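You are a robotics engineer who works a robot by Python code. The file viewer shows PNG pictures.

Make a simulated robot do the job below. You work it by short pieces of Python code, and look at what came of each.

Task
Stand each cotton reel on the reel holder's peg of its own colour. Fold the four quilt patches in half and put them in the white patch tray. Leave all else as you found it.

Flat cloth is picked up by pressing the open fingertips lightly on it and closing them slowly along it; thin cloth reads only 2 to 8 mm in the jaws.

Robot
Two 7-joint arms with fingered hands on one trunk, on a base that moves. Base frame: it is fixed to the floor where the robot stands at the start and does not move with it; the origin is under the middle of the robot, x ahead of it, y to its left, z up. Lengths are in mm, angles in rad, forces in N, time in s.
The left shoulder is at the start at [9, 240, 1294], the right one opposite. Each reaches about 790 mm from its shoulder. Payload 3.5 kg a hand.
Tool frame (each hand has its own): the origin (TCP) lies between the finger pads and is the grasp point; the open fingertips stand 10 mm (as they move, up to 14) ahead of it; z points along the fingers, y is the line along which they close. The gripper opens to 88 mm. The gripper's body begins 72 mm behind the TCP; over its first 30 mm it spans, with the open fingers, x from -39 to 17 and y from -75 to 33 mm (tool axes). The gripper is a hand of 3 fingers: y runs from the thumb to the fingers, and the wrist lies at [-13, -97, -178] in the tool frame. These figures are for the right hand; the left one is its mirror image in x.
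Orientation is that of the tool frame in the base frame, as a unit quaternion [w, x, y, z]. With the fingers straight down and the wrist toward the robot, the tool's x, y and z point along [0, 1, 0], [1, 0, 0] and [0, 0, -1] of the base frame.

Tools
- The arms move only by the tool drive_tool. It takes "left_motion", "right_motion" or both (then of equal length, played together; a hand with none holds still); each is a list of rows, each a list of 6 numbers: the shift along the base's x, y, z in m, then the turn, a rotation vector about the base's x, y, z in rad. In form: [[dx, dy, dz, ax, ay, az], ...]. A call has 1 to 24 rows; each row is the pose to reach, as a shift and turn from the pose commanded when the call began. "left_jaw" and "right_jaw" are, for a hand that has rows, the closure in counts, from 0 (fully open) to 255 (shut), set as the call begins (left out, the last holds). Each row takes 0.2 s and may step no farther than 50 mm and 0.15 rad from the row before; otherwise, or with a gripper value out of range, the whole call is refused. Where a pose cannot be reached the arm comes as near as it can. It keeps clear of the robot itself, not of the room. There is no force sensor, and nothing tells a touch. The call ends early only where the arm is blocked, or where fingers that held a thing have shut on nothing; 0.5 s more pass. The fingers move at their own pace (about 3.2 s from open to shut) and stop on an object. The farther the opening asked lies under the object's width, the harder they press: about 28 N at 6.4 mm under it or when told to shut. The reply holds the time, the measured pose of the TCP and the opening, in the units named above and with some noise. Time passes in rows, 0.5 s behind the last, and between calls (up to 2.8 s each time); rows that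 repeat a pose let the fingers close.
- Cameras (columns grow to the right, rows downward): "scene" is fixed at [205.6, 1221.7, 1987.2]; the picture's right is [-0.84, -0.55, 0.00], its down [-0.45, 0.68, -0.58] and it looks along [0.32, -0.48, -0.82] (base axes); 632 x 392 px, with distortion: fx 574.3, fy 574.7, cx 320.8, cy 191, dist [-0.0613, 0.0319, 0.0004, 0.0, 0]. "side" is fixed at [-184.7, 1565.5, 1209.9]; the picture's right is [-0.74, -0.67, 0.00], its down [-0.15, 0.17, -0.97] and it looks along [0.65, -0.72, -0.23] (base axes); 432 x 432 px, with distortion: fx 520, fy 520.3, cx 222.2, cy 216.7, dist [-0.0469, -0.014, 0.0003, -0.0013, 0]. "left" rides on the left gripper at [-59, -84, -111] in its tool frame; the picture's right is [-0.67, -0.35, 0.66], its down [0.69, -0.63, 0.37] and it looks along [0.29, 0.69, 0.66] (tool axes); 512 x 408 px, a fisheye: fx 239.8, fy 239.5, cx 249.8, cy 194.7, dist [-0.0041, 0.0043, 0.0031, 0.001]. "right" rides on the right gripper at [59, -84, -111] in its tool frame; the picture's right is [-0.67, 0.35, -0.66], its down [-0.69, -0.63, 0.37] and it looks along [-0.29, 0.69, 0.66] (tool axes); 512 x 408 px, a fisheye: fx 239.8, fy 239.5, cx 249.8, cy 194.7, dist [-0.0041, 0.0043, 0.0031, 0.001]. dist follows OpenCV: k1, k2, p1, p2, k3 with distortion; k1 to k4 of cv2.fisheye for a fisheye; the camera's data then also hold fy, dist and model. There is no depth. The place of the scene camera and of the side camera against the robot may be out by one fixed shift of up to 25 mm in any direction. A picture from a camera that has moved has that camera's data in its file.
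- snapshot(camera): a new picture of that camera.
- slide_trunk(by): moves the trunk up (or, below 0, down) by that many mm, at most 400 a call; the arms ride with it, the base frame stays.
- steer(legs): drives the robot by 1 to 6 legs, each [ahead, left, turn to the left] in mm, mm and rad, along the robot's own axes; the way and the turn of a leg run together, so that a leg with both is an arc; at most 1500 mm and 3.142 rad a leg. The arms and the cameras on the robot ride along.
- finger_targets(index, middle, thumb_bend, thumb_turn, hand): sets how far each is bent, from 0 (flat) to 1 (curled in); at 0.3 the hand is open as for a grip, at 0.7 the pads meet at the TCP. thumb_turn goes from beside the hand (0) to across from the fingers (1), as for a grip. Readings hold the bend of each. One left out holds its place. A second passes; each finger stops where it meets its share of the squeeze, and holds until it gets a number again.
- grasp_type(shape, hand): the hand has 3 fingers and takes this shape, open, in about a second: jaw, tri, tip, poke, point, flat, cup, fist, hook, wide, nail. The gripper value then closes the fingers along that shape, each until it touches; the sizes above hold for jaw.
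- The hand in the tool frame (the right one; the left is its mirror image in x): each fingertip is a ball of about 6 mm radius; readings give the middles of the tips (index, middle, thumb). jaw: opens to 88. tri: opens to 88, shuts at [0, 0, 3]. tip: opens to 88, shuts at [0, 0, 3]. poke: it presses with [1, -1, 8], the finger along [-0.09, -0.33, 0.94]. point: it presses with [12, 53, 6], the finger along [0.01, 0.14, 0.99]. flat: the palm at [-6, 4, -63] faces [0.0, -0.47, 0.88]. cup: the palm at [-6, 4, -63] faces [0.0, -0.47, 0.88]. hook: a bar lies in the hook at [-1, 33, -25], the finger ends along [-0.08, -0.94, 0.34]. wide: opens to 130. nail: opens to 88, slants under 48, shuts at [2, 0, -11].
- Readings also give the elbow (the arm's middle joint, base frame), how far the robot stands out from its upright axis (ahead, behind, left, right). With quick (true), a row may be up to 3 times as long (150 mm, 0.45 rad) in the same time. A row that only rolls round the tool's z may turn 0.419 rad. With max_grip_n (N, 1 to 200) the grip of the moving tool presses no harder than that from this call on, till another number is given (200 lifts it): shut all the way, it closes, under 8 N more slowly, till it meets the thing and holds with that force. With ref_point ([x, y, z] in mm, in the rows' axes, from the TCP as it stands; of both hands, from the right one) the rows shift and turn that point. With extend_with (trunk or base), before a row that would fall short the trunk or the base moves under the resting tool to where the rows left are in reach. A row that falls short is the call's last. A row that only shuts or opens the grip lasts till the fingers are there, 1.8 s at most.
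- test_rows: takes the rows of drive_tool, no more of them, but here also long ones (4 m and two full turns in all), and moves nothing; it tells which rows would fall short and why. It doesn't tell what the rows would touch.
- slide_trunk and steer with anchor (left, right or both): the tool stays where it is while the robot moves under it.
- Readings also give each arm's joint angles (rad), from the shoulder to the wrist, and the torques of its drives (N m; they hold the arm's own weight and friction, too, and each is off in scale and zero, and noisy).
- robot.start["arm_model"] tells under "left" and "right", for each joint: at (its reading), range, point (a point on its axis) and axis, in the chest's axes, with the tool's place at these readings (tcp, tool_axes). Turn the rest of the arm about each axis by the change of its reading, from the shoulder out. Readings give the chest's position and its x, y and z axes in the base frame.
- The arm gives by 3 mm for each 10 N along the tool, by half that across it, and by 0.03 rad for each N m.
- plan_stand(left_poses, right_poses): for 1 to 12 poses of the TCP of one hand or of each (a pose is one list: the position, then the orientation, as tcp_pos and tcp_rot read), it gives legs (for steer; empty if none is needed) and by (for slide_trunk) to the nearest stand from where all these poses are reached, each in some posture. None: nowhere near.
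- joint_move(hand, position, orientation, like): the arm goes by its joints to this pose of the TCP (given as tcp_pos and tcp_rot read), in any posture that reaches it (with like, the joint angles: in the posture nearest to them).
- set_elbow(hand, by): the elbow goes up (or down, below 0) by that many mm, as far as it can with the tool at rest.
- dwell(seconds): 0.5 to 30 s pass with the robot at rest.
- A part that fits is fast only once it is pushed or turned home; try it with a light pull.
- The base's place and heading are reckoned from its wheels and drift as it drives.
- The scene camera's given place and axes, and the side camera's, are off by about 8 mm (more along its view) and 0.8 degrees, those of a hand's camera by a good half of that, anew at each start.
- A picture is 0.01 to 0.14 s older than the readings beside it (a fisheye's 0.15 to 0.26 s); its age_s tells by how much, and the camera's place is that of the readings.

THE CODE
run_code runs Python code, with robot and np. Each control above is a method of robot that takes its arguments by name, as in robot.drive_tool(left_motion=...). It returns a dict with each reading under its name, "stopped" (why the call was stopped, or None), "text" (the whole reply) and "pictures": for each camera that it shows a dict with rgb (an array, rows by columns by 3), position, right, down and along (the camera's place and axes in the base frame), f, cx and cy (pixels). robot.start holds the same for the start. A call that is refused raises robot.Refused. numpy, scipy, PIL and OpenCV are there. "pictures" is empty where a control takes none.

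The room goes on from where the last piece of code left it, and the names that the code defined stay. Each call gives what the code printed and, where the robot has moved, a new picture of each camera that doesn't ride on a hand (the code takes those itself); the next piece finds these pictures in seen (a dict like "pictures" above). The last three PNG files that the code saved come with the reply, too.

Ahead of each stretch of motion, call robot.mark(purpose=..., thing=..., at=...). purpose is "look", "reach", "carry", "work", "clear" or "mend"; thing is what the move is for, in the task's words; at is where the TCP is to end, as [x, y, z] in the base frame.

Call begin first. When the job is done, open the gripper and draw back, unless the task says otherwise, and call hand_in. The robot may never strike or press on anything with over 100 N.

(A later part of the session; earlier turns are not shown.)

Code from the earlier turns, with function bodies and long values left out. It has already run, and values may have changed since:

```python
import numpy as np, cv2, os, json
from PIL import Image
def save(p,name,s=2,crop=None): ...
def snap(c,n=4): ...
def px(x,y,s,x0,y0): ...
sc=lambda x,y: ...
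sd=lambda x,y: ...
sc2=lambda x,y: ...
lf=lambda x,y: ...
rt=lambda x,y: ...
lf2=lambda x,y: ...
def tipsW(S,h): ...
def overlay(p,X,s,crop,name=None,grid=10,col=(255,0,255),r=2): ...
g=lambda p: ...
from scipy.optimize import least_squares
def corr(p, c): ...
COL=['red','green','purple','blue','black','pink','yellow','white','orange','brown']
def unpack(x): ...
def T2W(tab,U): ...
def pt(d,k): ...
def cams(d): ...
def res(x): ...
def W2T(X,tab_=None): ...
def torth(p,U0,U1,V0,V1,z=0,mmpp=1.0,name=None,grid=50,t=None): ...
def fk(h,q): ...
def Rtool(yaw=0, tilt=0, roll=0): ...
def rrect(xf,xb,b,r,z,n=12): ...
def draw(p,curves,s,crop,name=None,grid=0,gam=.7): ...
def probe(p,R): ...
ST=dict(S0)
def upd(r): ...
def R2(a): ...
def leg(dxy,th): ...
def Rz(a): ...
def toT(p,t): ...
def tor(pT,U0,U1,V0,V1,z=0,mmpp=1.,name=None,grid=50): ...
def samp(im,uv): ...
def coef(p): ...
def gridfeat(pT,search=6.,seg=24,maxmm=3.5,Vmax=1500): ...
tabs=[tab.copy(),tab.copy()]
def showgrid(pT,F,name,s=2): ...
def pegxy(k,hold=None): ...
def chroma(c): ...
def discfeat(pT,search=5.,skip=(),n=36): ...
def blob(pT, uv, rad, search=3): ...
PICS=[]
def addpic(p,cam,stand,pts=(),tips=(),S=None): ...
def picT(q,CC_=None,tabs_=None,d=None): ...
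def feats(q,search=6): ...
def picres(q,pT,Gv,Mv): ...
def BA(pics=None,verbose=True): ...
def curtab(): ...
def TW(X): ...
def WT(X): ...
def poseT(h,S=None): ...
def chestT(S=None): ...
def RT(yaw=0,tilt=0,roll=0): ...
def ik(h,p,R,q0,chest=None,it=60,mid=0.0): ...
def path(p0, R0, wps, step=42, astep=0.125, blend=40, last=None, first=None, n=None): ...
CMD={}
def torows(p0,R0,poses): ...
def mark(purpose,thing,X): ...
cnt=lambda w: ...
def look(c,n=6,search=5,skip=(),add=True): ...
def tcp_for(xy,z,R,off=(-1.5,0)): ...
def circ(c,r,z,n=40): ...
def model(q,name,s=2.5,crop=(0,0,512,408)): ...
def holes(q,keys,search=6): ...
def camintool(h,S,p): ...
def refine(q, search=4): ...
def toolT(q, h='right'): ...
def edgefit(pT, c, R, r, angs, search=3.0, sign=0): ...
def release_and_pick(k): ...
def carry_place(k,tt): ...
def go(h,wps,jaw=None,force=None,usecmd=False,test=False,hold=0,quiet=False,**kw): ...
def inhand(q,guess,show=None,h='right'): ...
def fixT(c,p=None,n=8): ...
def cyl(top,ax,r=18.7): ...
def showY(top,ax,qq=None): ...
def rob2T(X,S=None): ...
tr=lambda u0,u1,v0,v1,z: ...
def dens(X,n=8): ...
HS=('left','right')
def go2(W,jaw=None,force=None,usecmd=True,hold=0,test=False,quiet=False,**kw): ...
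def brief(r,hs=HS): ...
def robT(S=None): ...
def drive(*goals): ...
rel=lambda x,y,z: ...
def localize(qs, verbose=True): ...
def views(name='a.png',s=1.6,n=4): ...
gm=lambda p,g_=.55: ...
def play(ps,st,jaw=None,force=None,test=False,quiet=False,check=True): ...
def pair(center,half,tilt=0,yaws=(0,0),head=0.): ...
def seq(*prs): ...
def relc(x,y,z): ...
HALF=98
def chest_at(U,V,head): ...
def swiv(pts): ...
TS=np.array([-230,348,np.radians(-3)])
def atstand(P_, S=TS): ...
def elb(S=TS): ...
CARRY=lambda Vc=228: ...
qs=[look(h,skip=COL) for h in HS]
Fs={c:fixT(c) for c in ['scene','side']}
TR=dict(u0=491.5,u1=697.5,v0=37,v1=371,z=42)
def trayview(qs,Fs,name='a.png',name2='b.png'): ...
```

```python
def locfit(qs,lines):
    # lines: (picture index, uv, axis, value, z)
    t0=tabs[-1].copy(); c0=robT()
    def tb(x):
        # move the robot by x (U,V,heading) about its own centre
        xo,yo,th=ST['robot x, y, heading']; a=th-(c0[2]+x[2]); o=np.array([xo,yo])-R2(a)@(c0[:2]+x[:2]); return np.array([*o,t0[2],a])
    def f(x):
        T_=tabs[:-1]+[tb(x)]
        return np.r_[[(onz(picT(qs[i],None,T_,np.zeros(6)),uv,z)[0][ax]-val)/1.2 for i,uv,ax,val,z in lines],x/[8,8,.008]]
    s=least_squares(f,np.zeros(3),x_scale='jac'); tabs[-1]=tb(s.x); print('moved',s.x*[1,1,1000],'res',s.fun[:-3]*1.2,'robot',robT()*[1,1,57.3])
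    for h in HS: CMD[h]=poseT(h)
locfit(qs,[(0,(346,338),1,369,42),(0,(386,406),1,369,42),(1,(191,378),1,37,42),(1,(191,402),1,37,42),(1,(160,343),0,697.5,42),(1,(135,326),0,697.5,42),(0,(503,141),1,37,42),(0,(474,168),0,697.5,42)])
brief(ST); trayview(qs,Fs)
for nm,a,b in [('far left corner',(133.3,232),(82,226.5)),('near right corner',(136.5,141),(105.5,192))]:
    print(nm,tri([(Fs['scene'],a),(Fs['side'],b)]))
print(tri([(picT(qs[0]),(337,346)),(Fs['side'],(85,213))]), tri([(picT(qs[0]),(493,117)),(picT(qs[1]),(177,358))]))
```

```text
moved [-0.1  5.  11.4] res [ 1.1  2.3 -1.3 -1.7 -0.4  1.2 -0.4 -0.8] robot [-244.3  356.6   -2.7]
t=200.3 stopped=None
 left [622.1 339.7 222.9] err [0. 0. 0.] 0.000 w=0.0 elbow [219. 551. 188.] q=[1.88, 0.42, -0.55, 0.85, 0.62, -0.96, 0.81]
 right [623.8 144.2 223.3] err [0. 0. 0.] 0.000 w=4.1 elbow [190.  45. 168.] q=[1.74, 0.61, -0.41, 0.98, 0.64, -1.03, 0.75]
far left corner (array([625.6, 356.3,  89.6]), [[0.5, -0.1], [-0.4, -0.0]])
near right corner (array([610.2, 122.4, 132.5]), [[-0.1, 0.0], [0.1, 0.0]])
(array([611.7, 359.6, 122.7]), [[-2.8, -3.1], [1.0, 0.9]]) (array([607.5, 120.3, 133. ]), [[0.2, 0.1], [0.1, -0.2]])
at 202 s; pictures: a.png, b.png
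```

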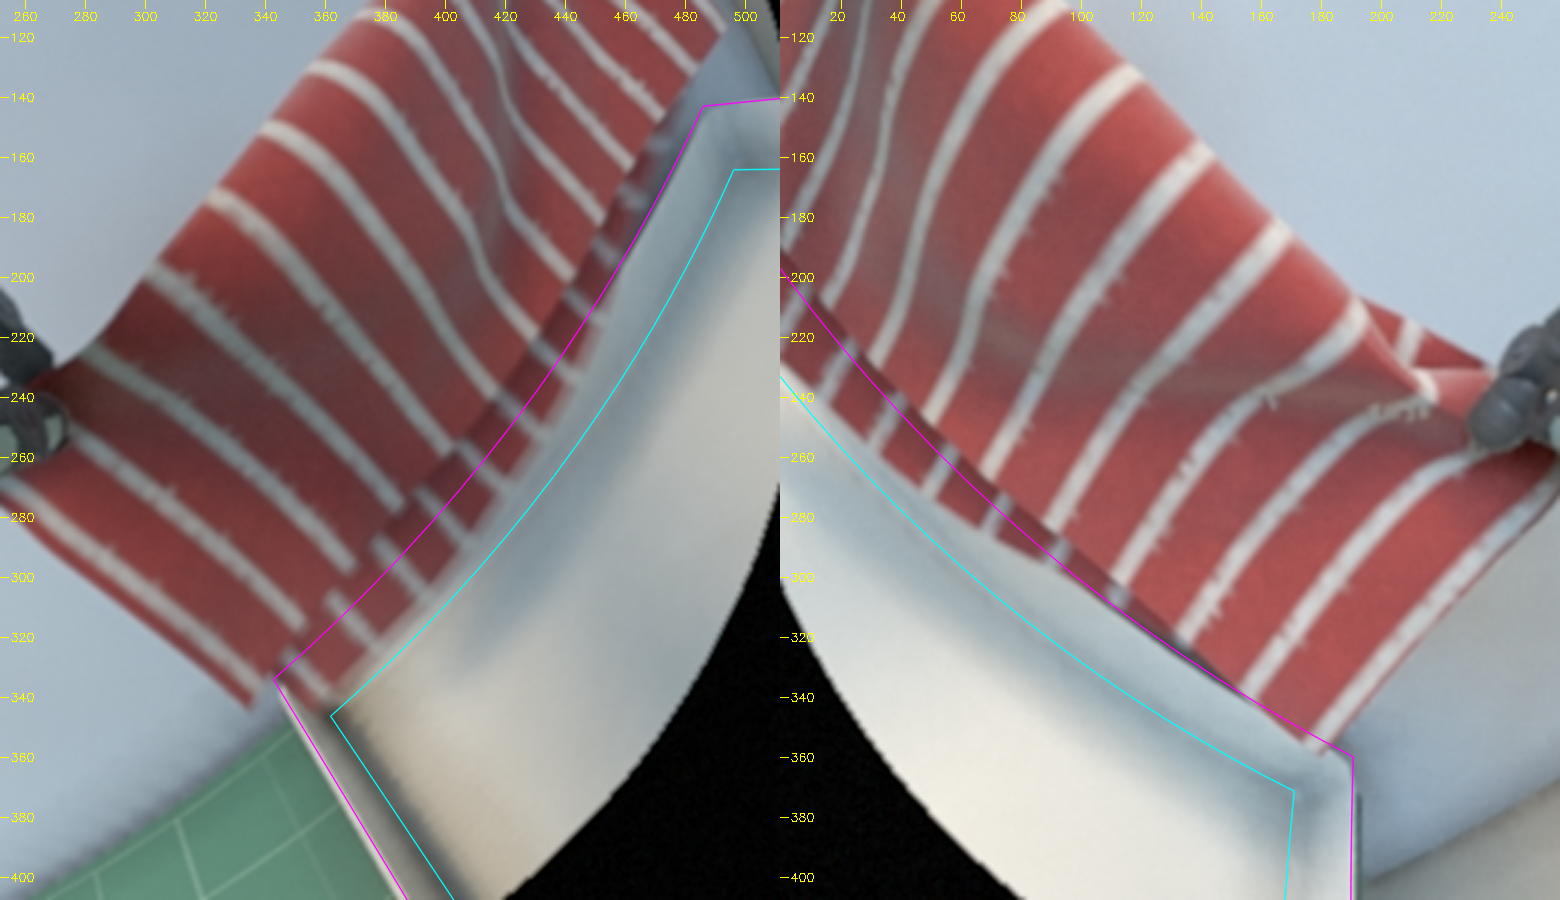

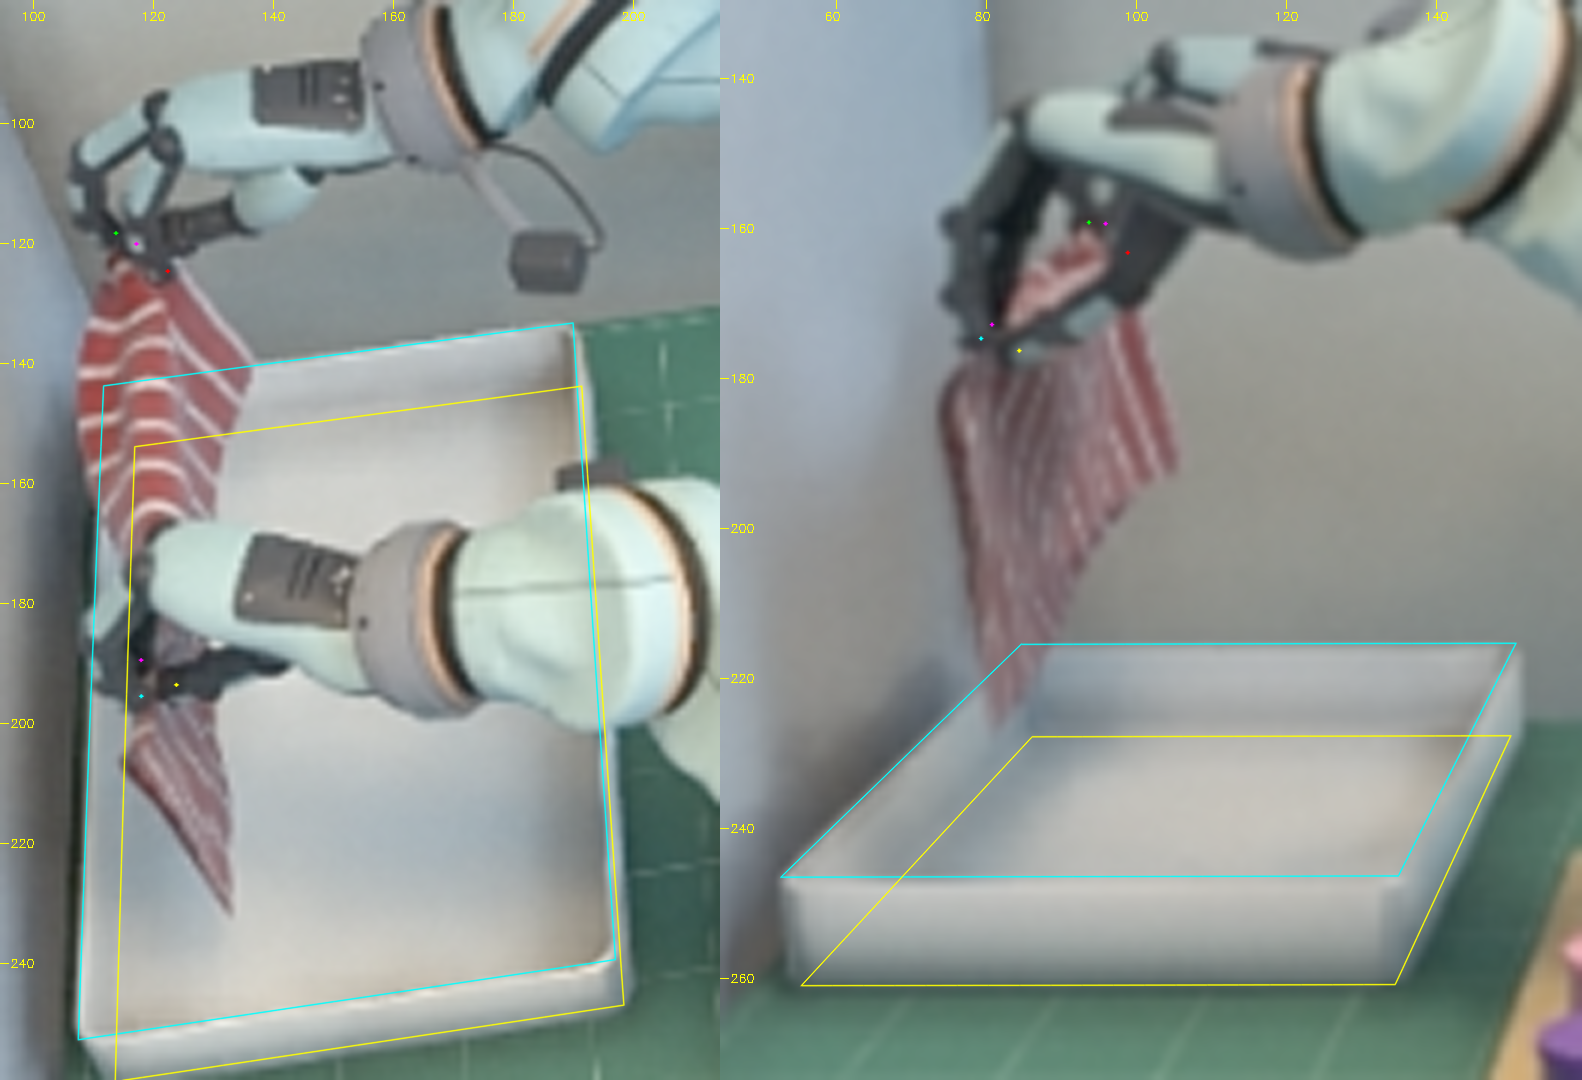

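```python
mark('carry','red quilt patch',[628,132,100])
go2(seq(pair((646,230,142),HALF,40,(-15,0)),pair((630,230,102),HALF,32,(-15,0))),step=18,first=8,last=8,blend=12)
def look_tray():
    global Fs,qs
    Fs={c:fixT(c,n=6) for c in ['scene','side']}
    qs=views('a.png',1.5)
    Image.fromarray(np.hstack([save(gm(Fs['scene'],.8),None,6,(95,110,215,270)),save(gm(Fs['side'],.7),None,8,(45,155,165,275))])).save('b.png')
look_tray()
```

```text
t=204.2 stopped=None
 left [629.6 328.4 101.8] err [-0.4  0.4 -0.2] 0.003 w=0.0 elbow [214. 531. 151.] q=[1.78, 0.32, -0.58, 0.69, 0.59, -0.83, 0.75]
 right [629.8 132.4 102.4] err [-0.2  0.4  0.4] 0.006 w=4.1 elbow [183.  45. 123.] q=[1.6, 0.57, -0.43, 0.91, 0.62, -0.95, 0.72]
at 205 s; pictures: scene, side, a.png, b.png
```

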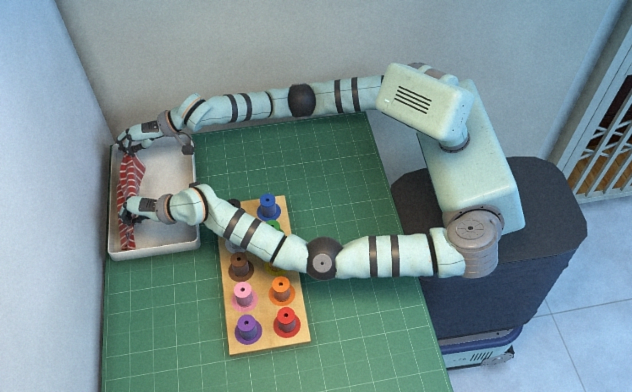

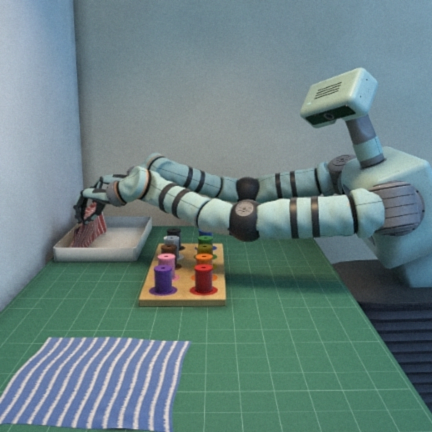

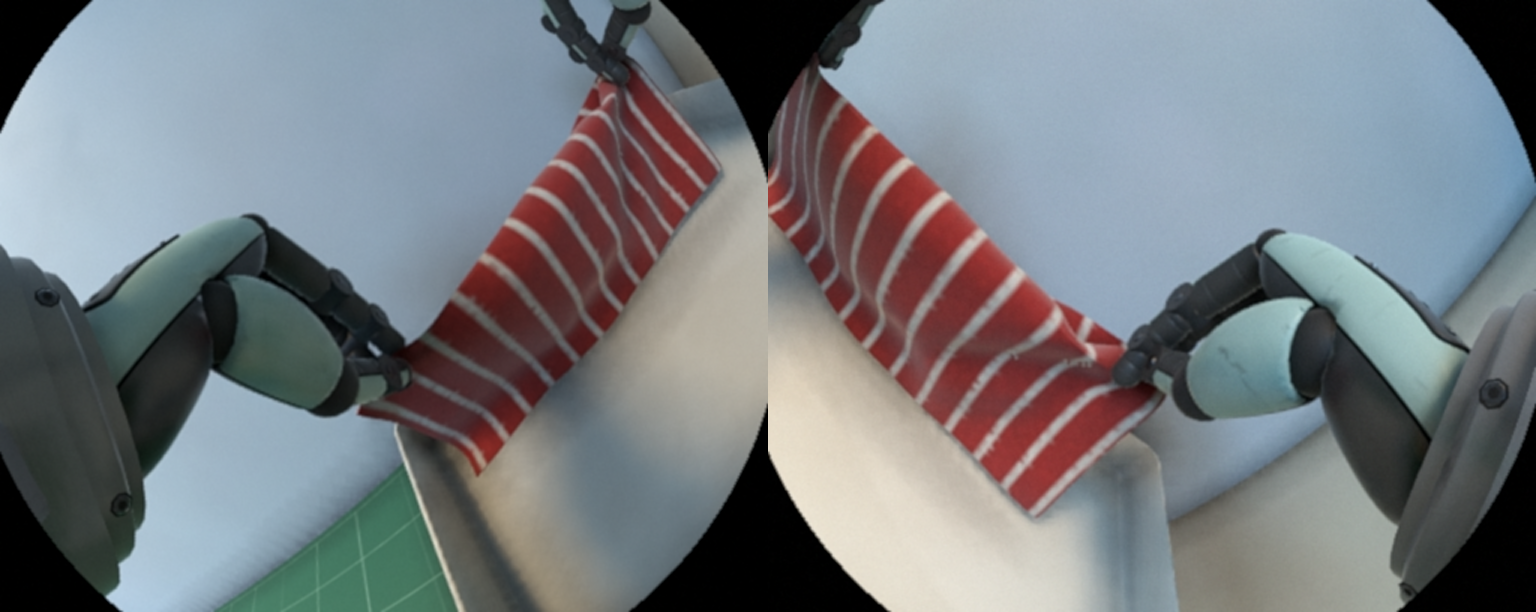

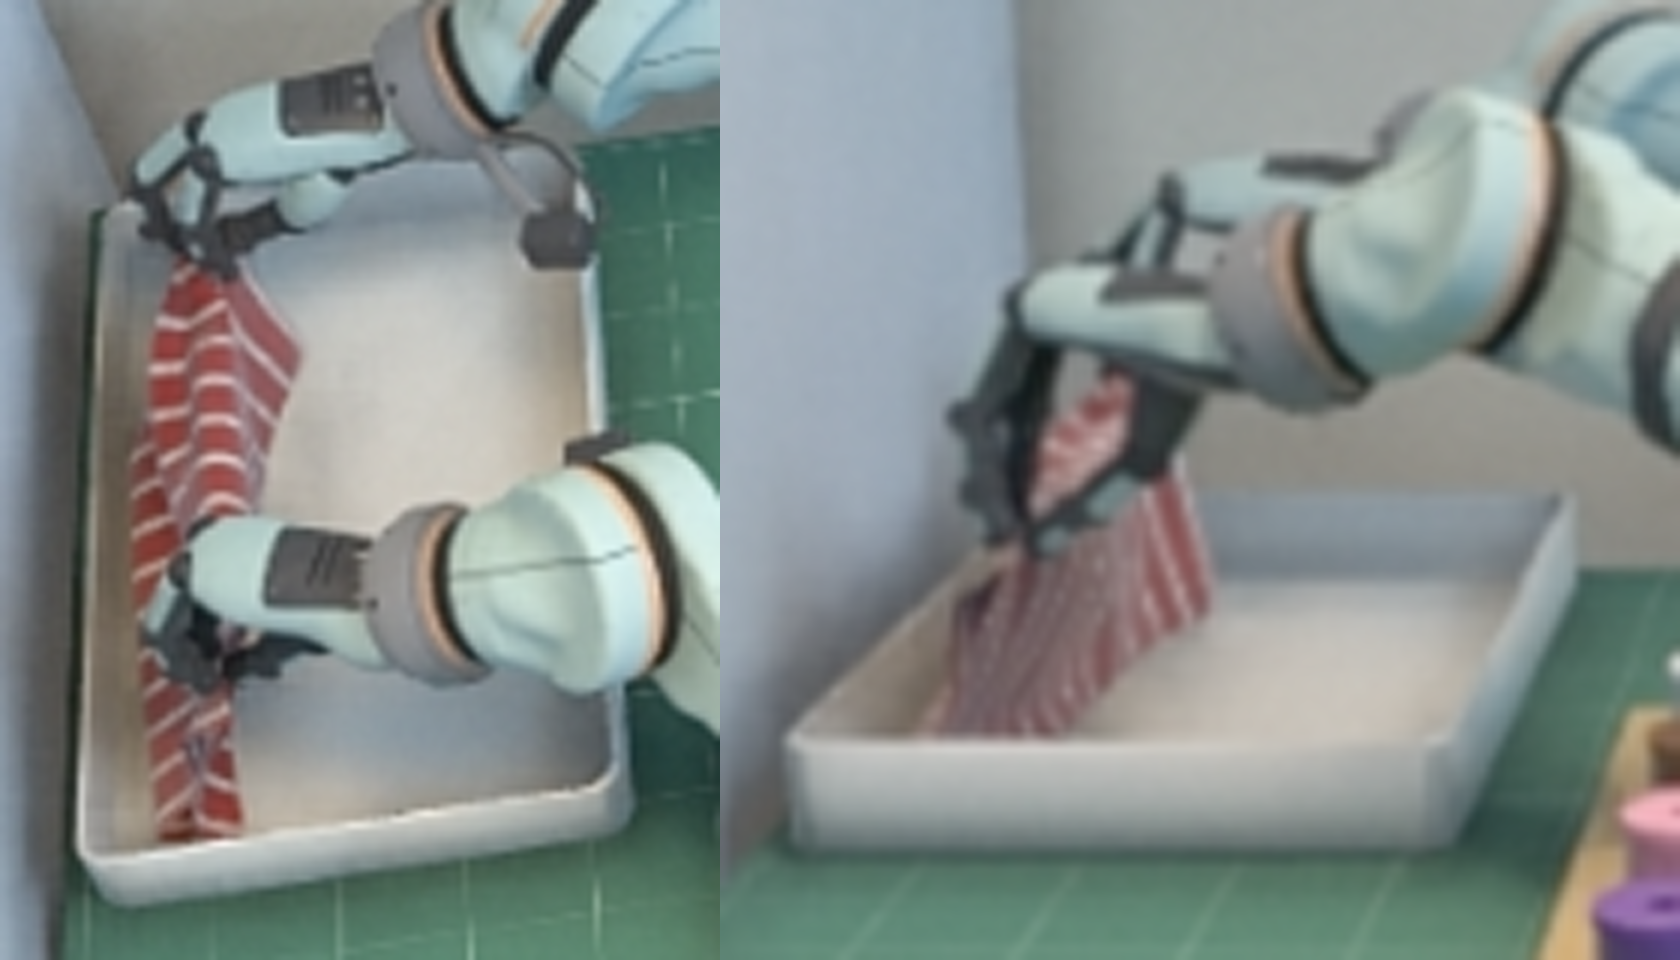

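```python
Lp,Rp_=picT(qs[0]),picT(qs[1])
l=lambda x,y:(x/1.5-.17,y/1.5-.17); r_=lambda x,y:((x-768)/1.5-.17,y/1.5-.17)
print('right corner',tri([(Lp,l(722,172)),(Rp_,r_(1035,517))]))
LL=[(483,466),(506,438),(528,411),(553,383),(578,357),(600,335),(619,310),(640,283),(658,259),(674,234),(688,213),(705,194),(719,170)]
RR=[(1033,511),(1003,486),(976,458),(946,428),(918,402),(891,372),(866,345),(843,318),(826,290),(808,260),(790,235),(775,215)]
for i,b in enumerate(RR): print(12-i,tri([(Lp,l(*LL[12-i])),(Rp_,r_(*b))]))
Image.fromarray(np.hstack([save(gm(qs[0]['p'],.8),None,3,(230,40,500,340)),save(gm(qs[1]['p'],.8),None,3,(0,60,270,360))])).save('a.png')
```

```text
right corner (array([619.3, 103.1,   4.9]), [[-0.6, -0.2], [-0.3, 0.7]])
12 (array([617.7, 108.5,  10.5]), [[-0.7, -0.2], [-0.4, 0.9]])
11 (array([625.6, 126.1,   5.3]), [[-0.7, -0.3], [-0.4, 0.9]])
10 (array([631. , 145.5,   6. ]), [[-0.3, -0.1], [-0.2, 0.4]])
9 (array([631.8, 167.1,   8.6]), [[-0.9, -0.4], [-0.6, 1.1]])
8 (array([636.3, 185.7,   5.4]), [[-0.7, -0.4], [-0.5, 0.8]])
7 (array([638.6, 205.8,   5.8]), [[-0.7, -0.4], [-0.5, 0.9]])
6 (array([643.5, 225.6,   2.4]), [[-0.1, -0.1], [-0.1, 0.1]])
5 (array([644.7, 244.9,   2.3]), [[-0.1, -0.1], [-0.1, 0.1]])
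4 (array([647.6, 263.2,   3.4]), [[-0.3, -0.2], [-0.2, 0.3]])
3 (array([650. , 284.2,   4.2]), [[-0.6, -0.4], [-0.5, 0.6]])
2 (array([652.6, 305.7,   2.1]), [[-0.5, -0.4], [-0.4, 0.5]])
1 (array([655.6, 326.5,  -2.2]), [[-0.8, -0.6], [-0.7, 0.8]])
at 205 s; pictures: a.png
```

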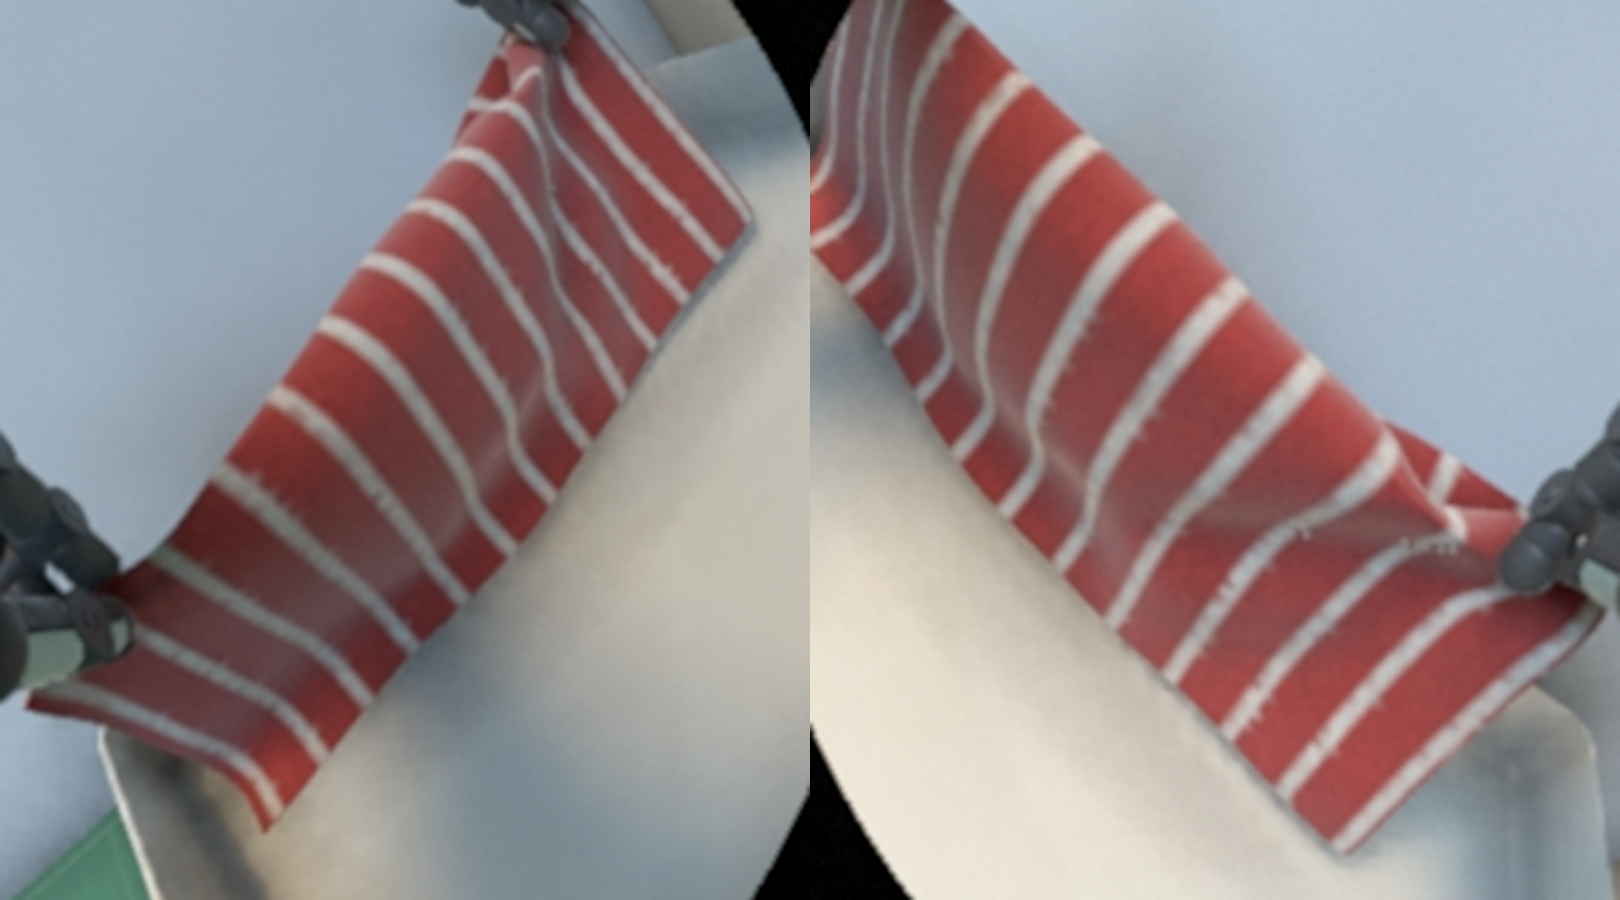

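```python
mark('carry','red quilt patch',[545,132,18])
go2(seq(pair((590,230,97),HALF,20,(-13,0)),pair((560,230,60),HALF,7,(-10,0)),pair((545,230,22),HALF,-3,(-8,0))),step=16,first=8,last=6,blend=14)
look_tray()
```

```text
t=207.5 stopped=None
 left [545.1 329.3  22.2] err [0.1 1.3 0.2] 0.004 w=0.0 elbow [206. 492. 164.] q=[1.84, 0.19, -0.44, 0.52, 0.9, -1.5, 0.88]
 right [545.  132.7  22.5] err [0.  0.7 0.5] 0.006 w=4.1 elbow [186.  54. 124.] q=[1.61, 0.54, -0.38, 0.88, 1.09, -1.65, 0.8]
at 208 s; pictures: scene, side, a.png, b.png
```

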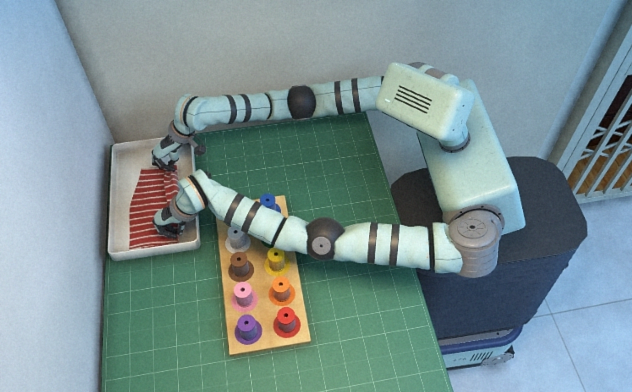

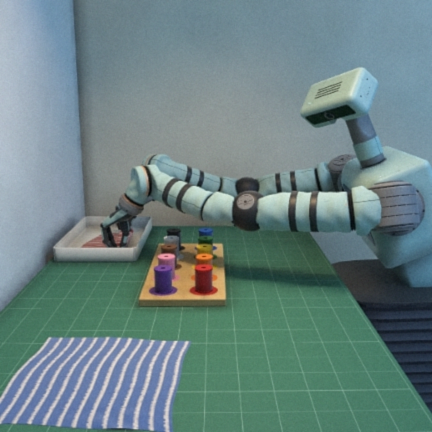

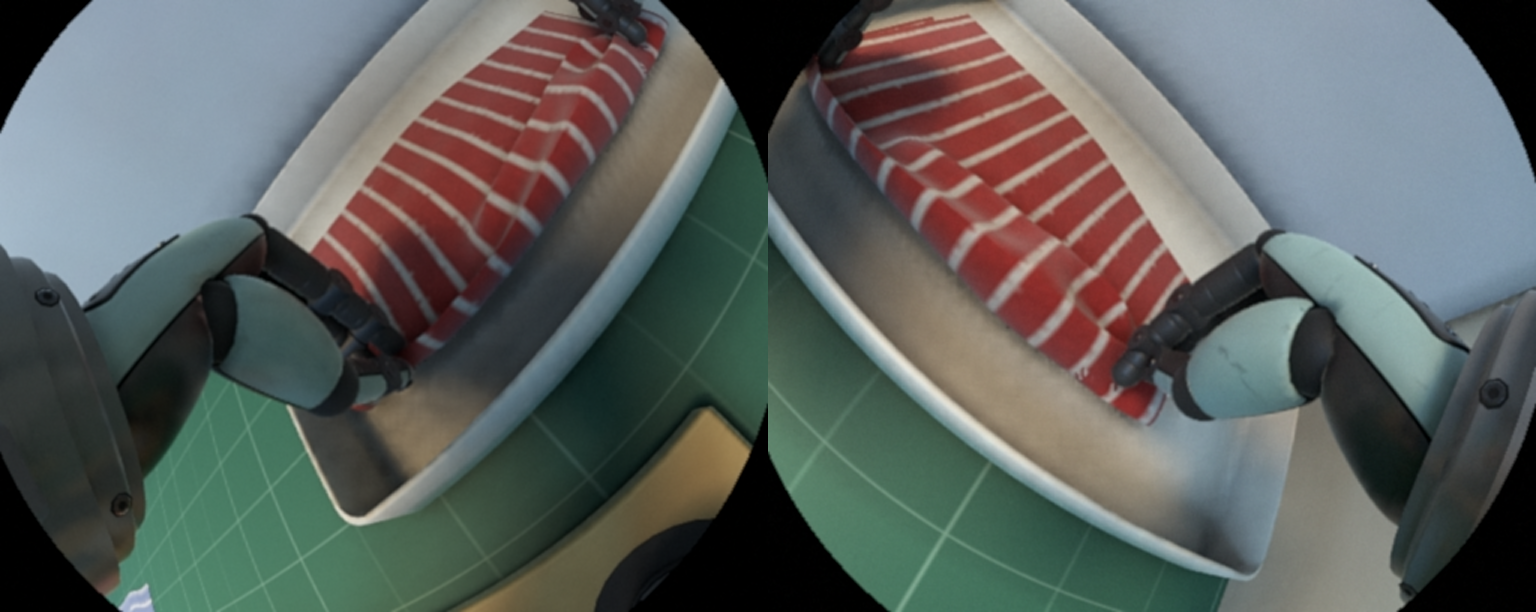

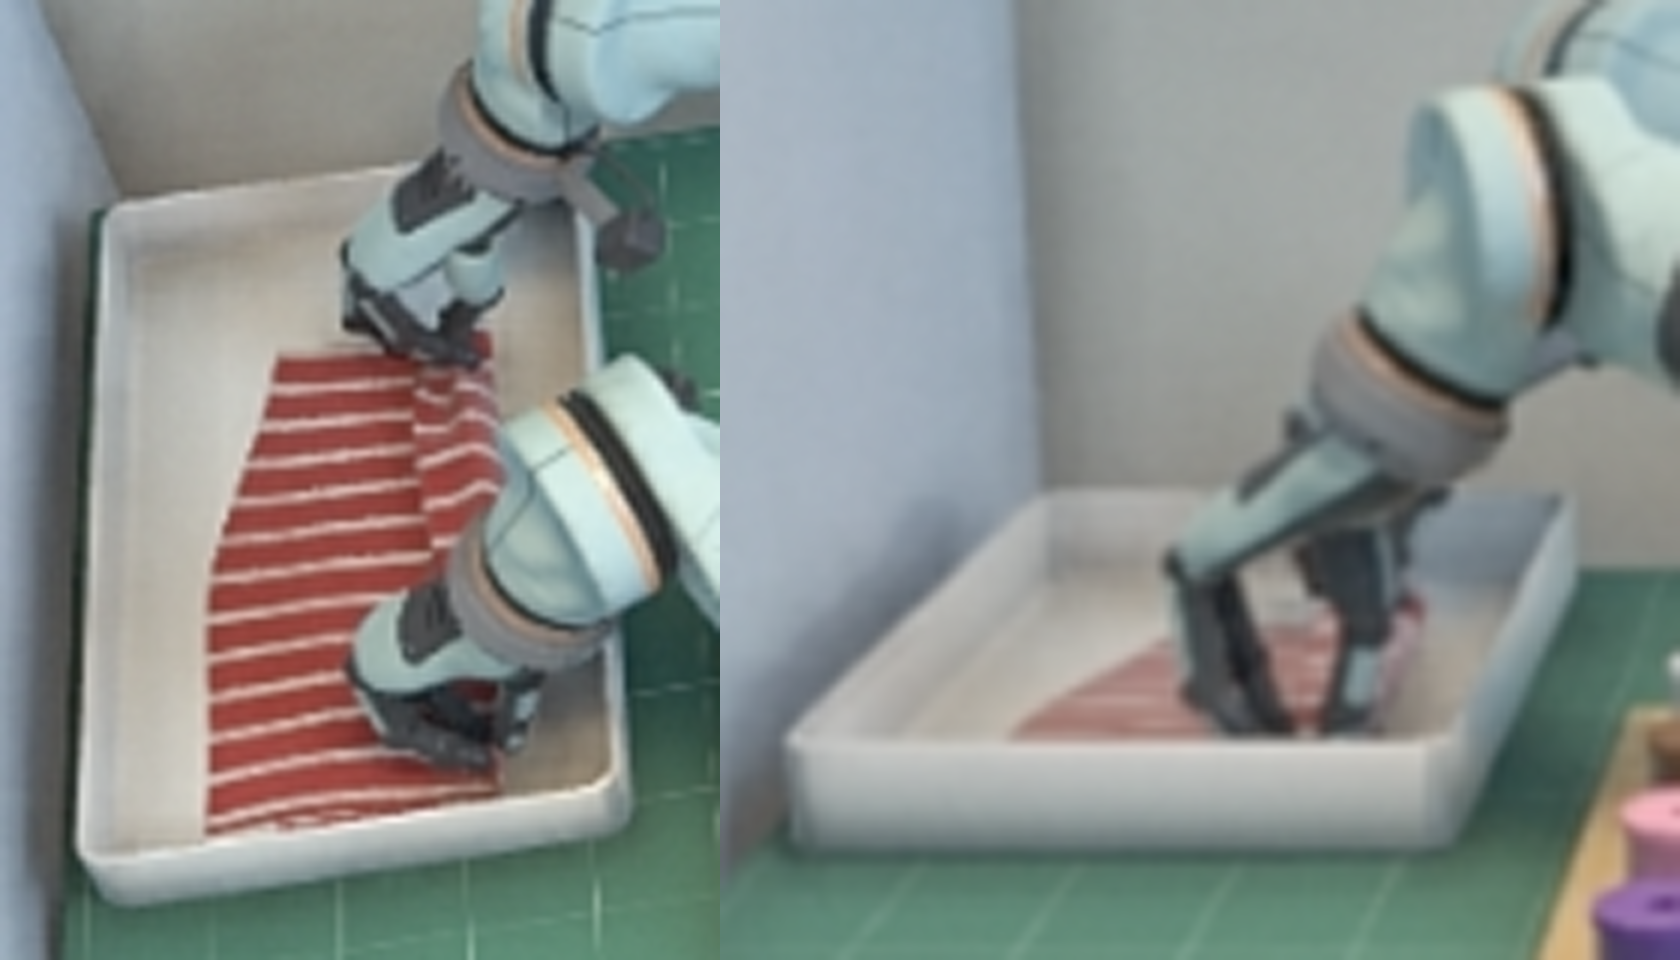

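```python
mark('clear','red quilt patch',[555,132,130])
go2(None,jaw=cnt(34),hold=1)
for h in HS: print(ST[h+'_fingertips'])
qs=views('c.png',1.5)
go2(seq(pair((548,230,70),HALF,0,(-8,0)),pair((560,230,125),HALF,8,(-8,0))),step=22,first=6,last=10,blend=20)
look_tray()
```

```text
t=208.9 stopped=None
 left [545.1 329.   22.4] err [0.1 1.  0.4] 0.004 w=34.7 elbow [207. 492. 164.] q=[1.85, 0.19, -0.44, 0.52, 0.91, -1.5, 0.88]
 right [545.  132.6  22.6] err [0.  0.6 0.6] 0.006 w=34.7 elbow [186.  54. 124.] q=[1.61, 0.54, -0.38, 0.88, 1.09, -1.65, 0.8]
[[-5.0, 22.7, 2.8], [8.7, 22.9, 3.0], [0.6, -24.0, 1.5]]
[[5.7, 24.3, 4.0], [-9.4, 23.0, 2.4], [-0.2, -24.0, 3.1]]
t=211.2 stopped=None
 left [560.  329.  125.4] err [-0.   1.   0.4] 0.003 w=34.7 elbow [213. 509. 191.] q=[1.92, 0.28, -0.47, 0.7, 0.92, -1.56, 0.96]
 right [559.7 131.9 125.2] err [-0.3 -0.1  0.2] 0.004 w=34.7 elbow [190.  47. 158.] q=[1.71, 0.59, -0.34, 0.97, 1.06, -1.66, 0.82]
at 211 s; pictures: scene, side, c.png, a.png, b.png
```

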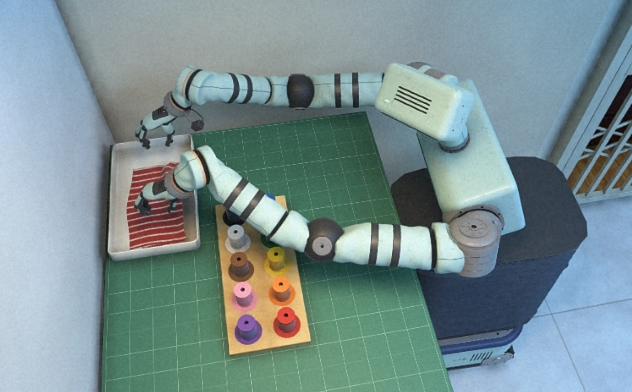

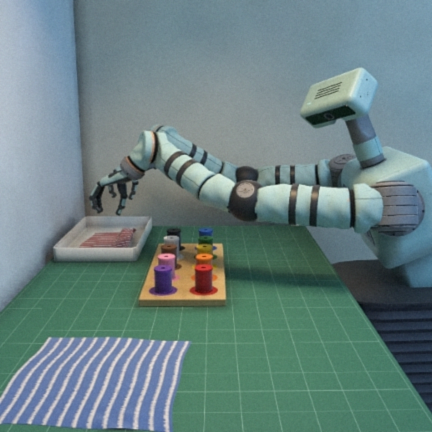

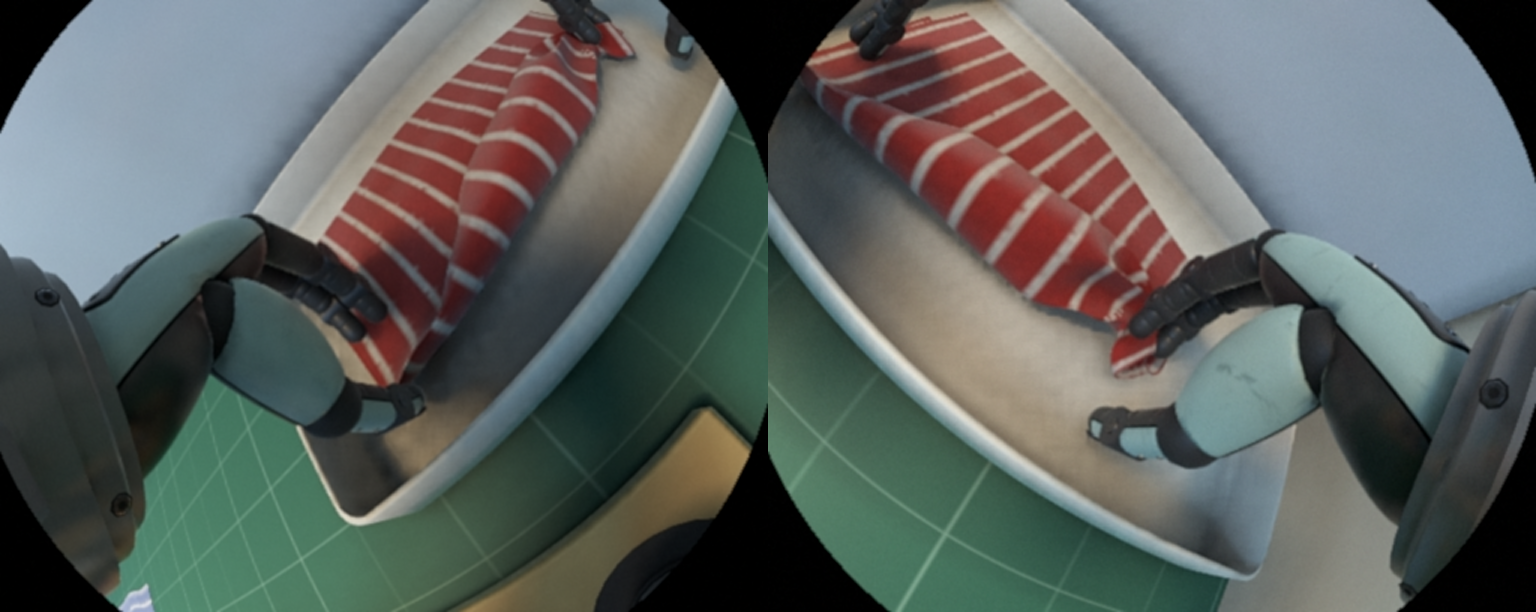

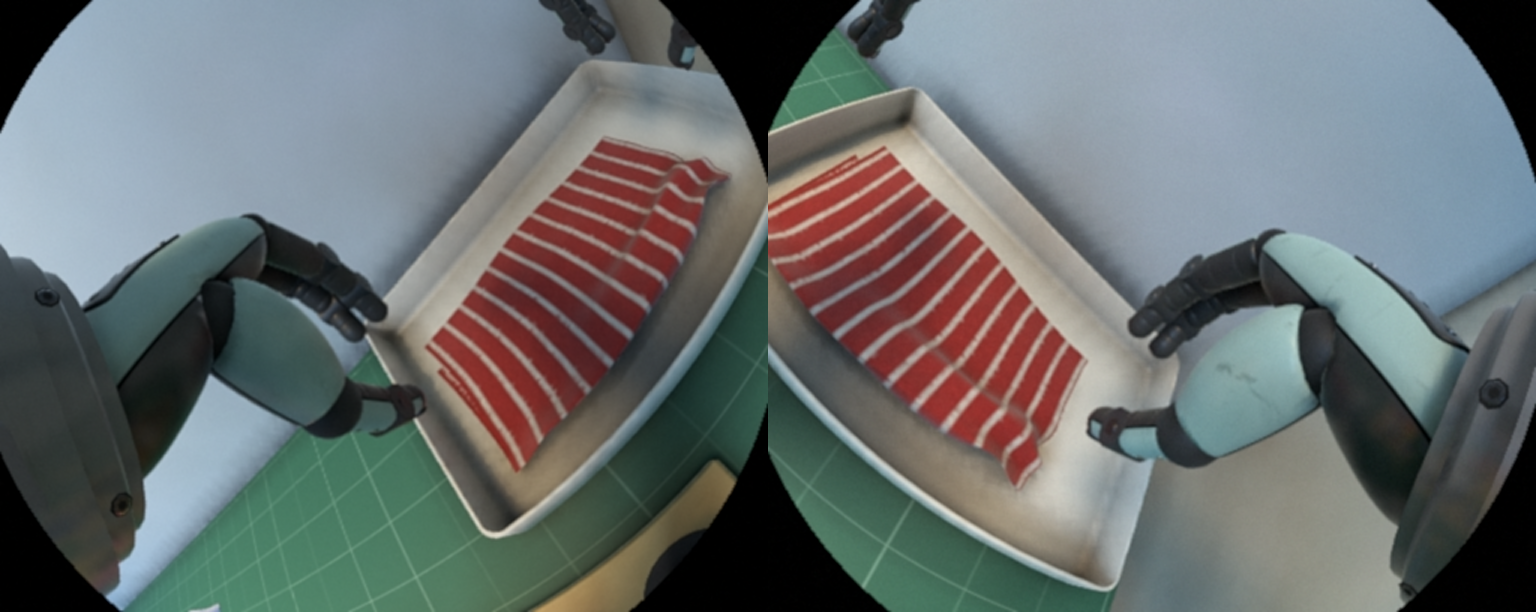

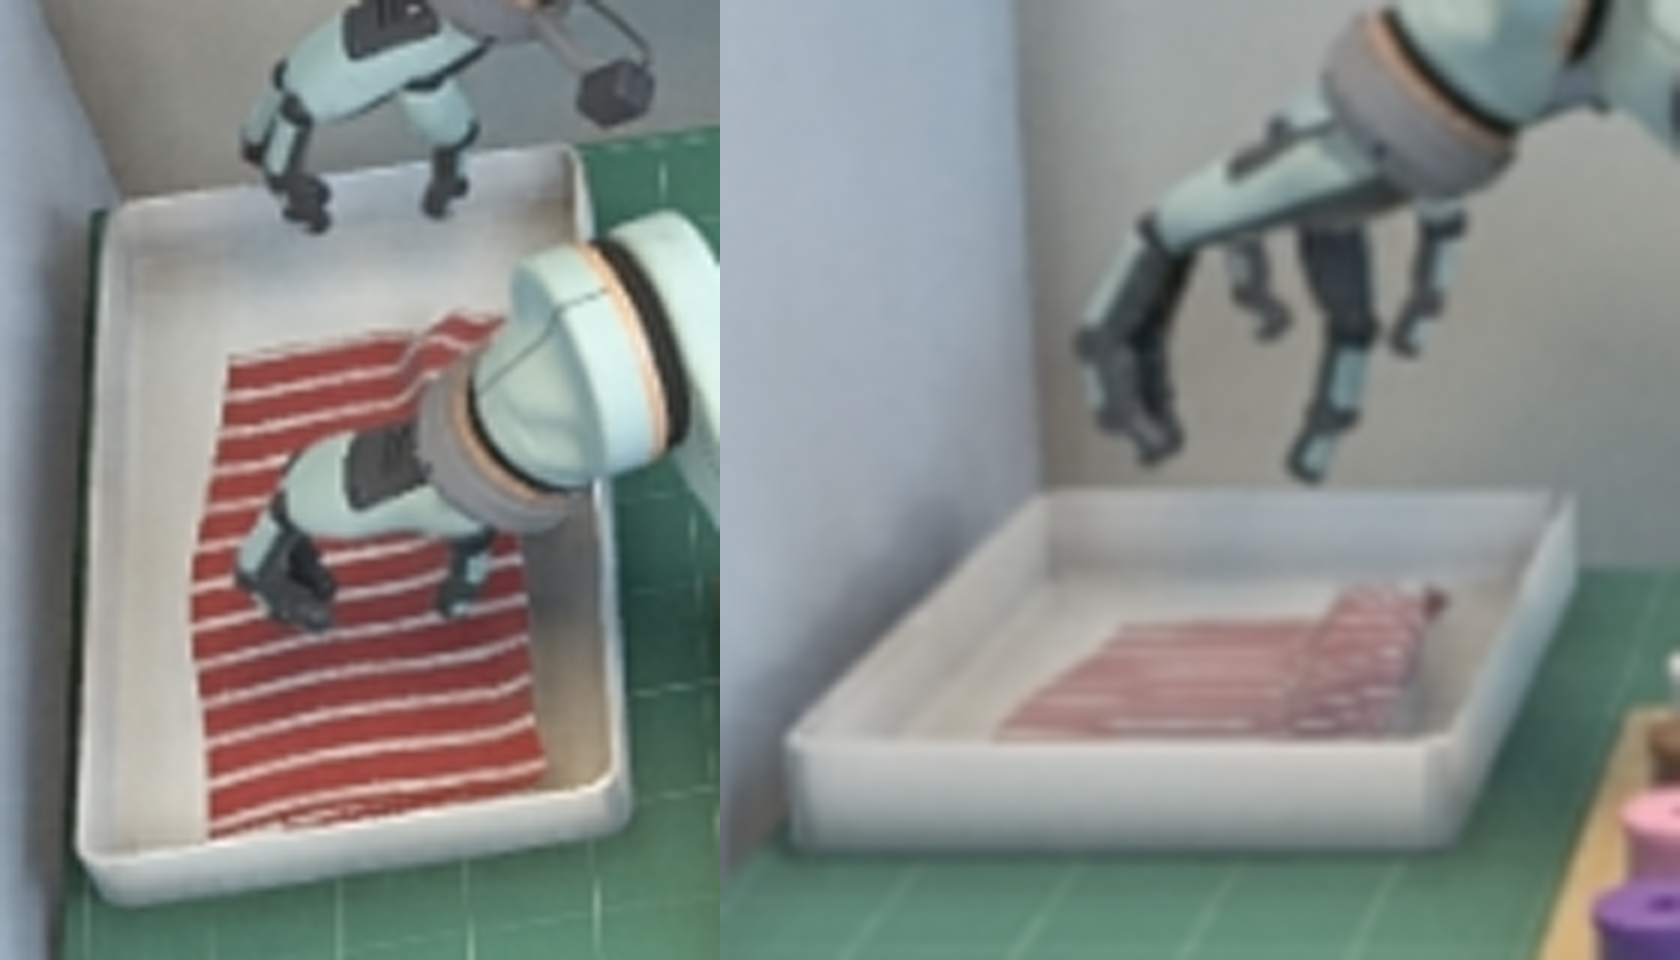

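```python
qs=[look(h,n=8,skip=COL,add=False) for h in HS]; localize(qs)
Image.fromarray(np.hstack([tor(picT(q),480,710,20,390,6,.47) for q in qs])).save('a.png')
Image.fromarray(np.hstack([save(gm(qs[0]['p'],.7),None,6,(385,70,505,170)),save(gm(qs[1]['p'],.7),None,6,(110,230,230,330))])).save('b.png')
```

```text
robot at [-243.   357.2] -2.64 drift [  1.7  -9.8   0.  -11.8]
  left 42 0 mad 0.1 seen-told [-0.3  0.1  0.3]
  right 4 0 mad 0.02 seen-told [ 0.4 -0.   0. ]
at 211 s; pictures: a.png, b.png
```

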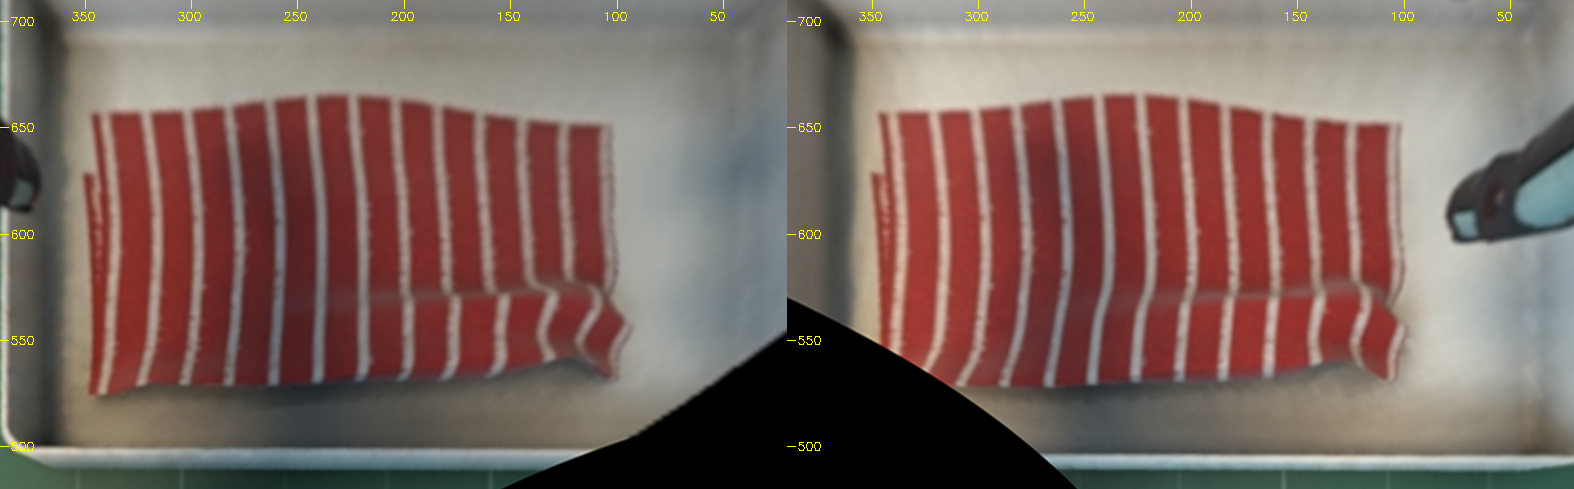

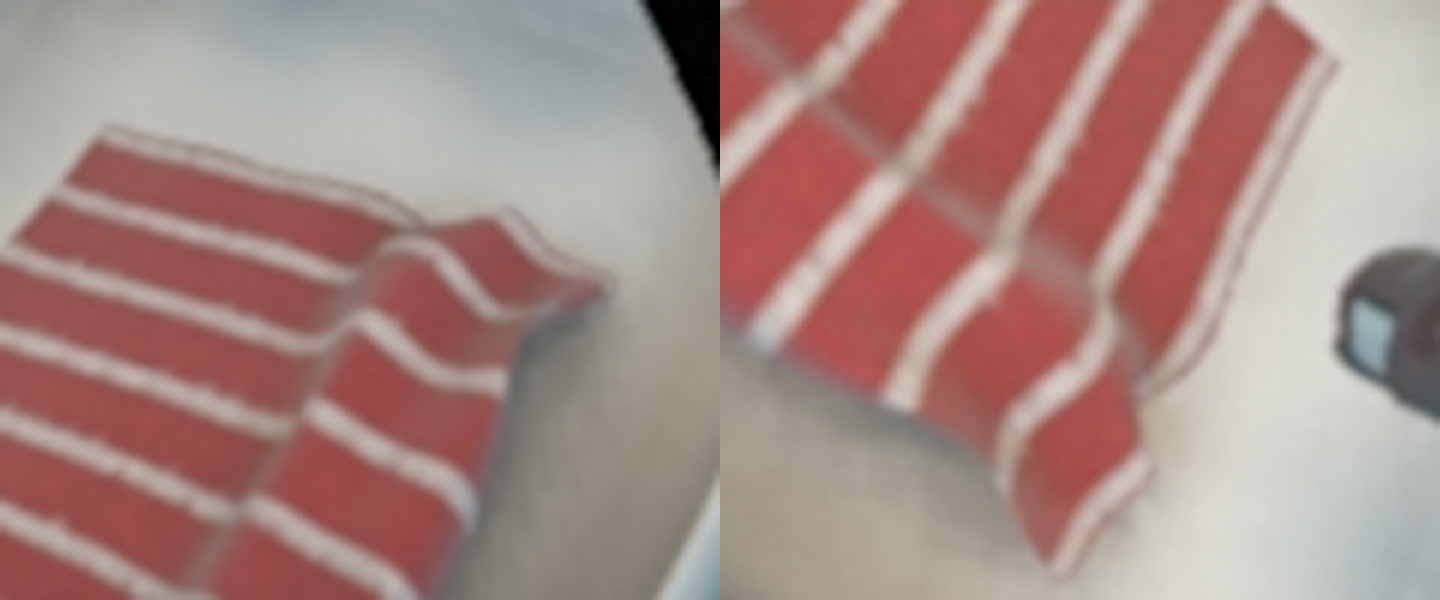

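```python
mark('reach','yellow quilt patch',[150,1112,10])
drive((-480,1175,0))
go2(seq(pair((158,1213,95),100,0,head=np.radians(-3))),jaw=cnt(72),usecmd=False,step=38,first=14,last=8)
qs=[look(h,n=6,skip=COL,add=False) for h in HS]; localize(qs)
for h in HS: CMD[h]=poseT(h)
Image.fromarray(np.hstack([save(q['p'],None,1.5) for q in qs])).save('a.png')
Image.fromarray(np.hstack([tor(picT(q),-10,330,1040,1400,1.5,.46) for q in qs])).save('b.png')
```

```text
robot at [-475.1 1157.1] -0.98
t=215.8 stopped=None
 left [ 328.2 1153.2  125. ] w=34.7 elbow [ -25. 1324.  191.] q=[1.92, 0.28, -0.47, 0.7, 0.92, -1.56, 0.96]
 right [334.  956.7 124.8] w=34.7 elbow [-33. 862. 158.] q=[1.71, 0.59, -0.34, 0.97, 1.05, -1.66, 0.82]
t=218.9 stopped=None
 left [ 163.  1313.4   96. ] err [-0.2  0.6  1. ] 0.003 w=71.7 elbow [ -61. 1504.   84.] q=[1.38, 0.73, -0.3, 1.84, 1.66, -2.47, 1.67]
 right [ 152.2 1114.2   95.6] err [-0.5  1.1  0.6] 0.005 w=72.4 elbow [-39. 891. 109.] q=[1.6, 0.47, -0.57, 1.69, 1.62, -2.59, 2.05]
robot at [-479.4 1161.6] -0.09 drift [ -2.3 -17.9   0.  -15.5]
  left 55 0 mad 0.32 seen-told [-0.3  0.7 -0.1]
  right 100 0 mad 0.32 seen-told [ 0.2 -0.6  0.2]
at 219 s; pictures: scene, side, a.png, b.png
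```

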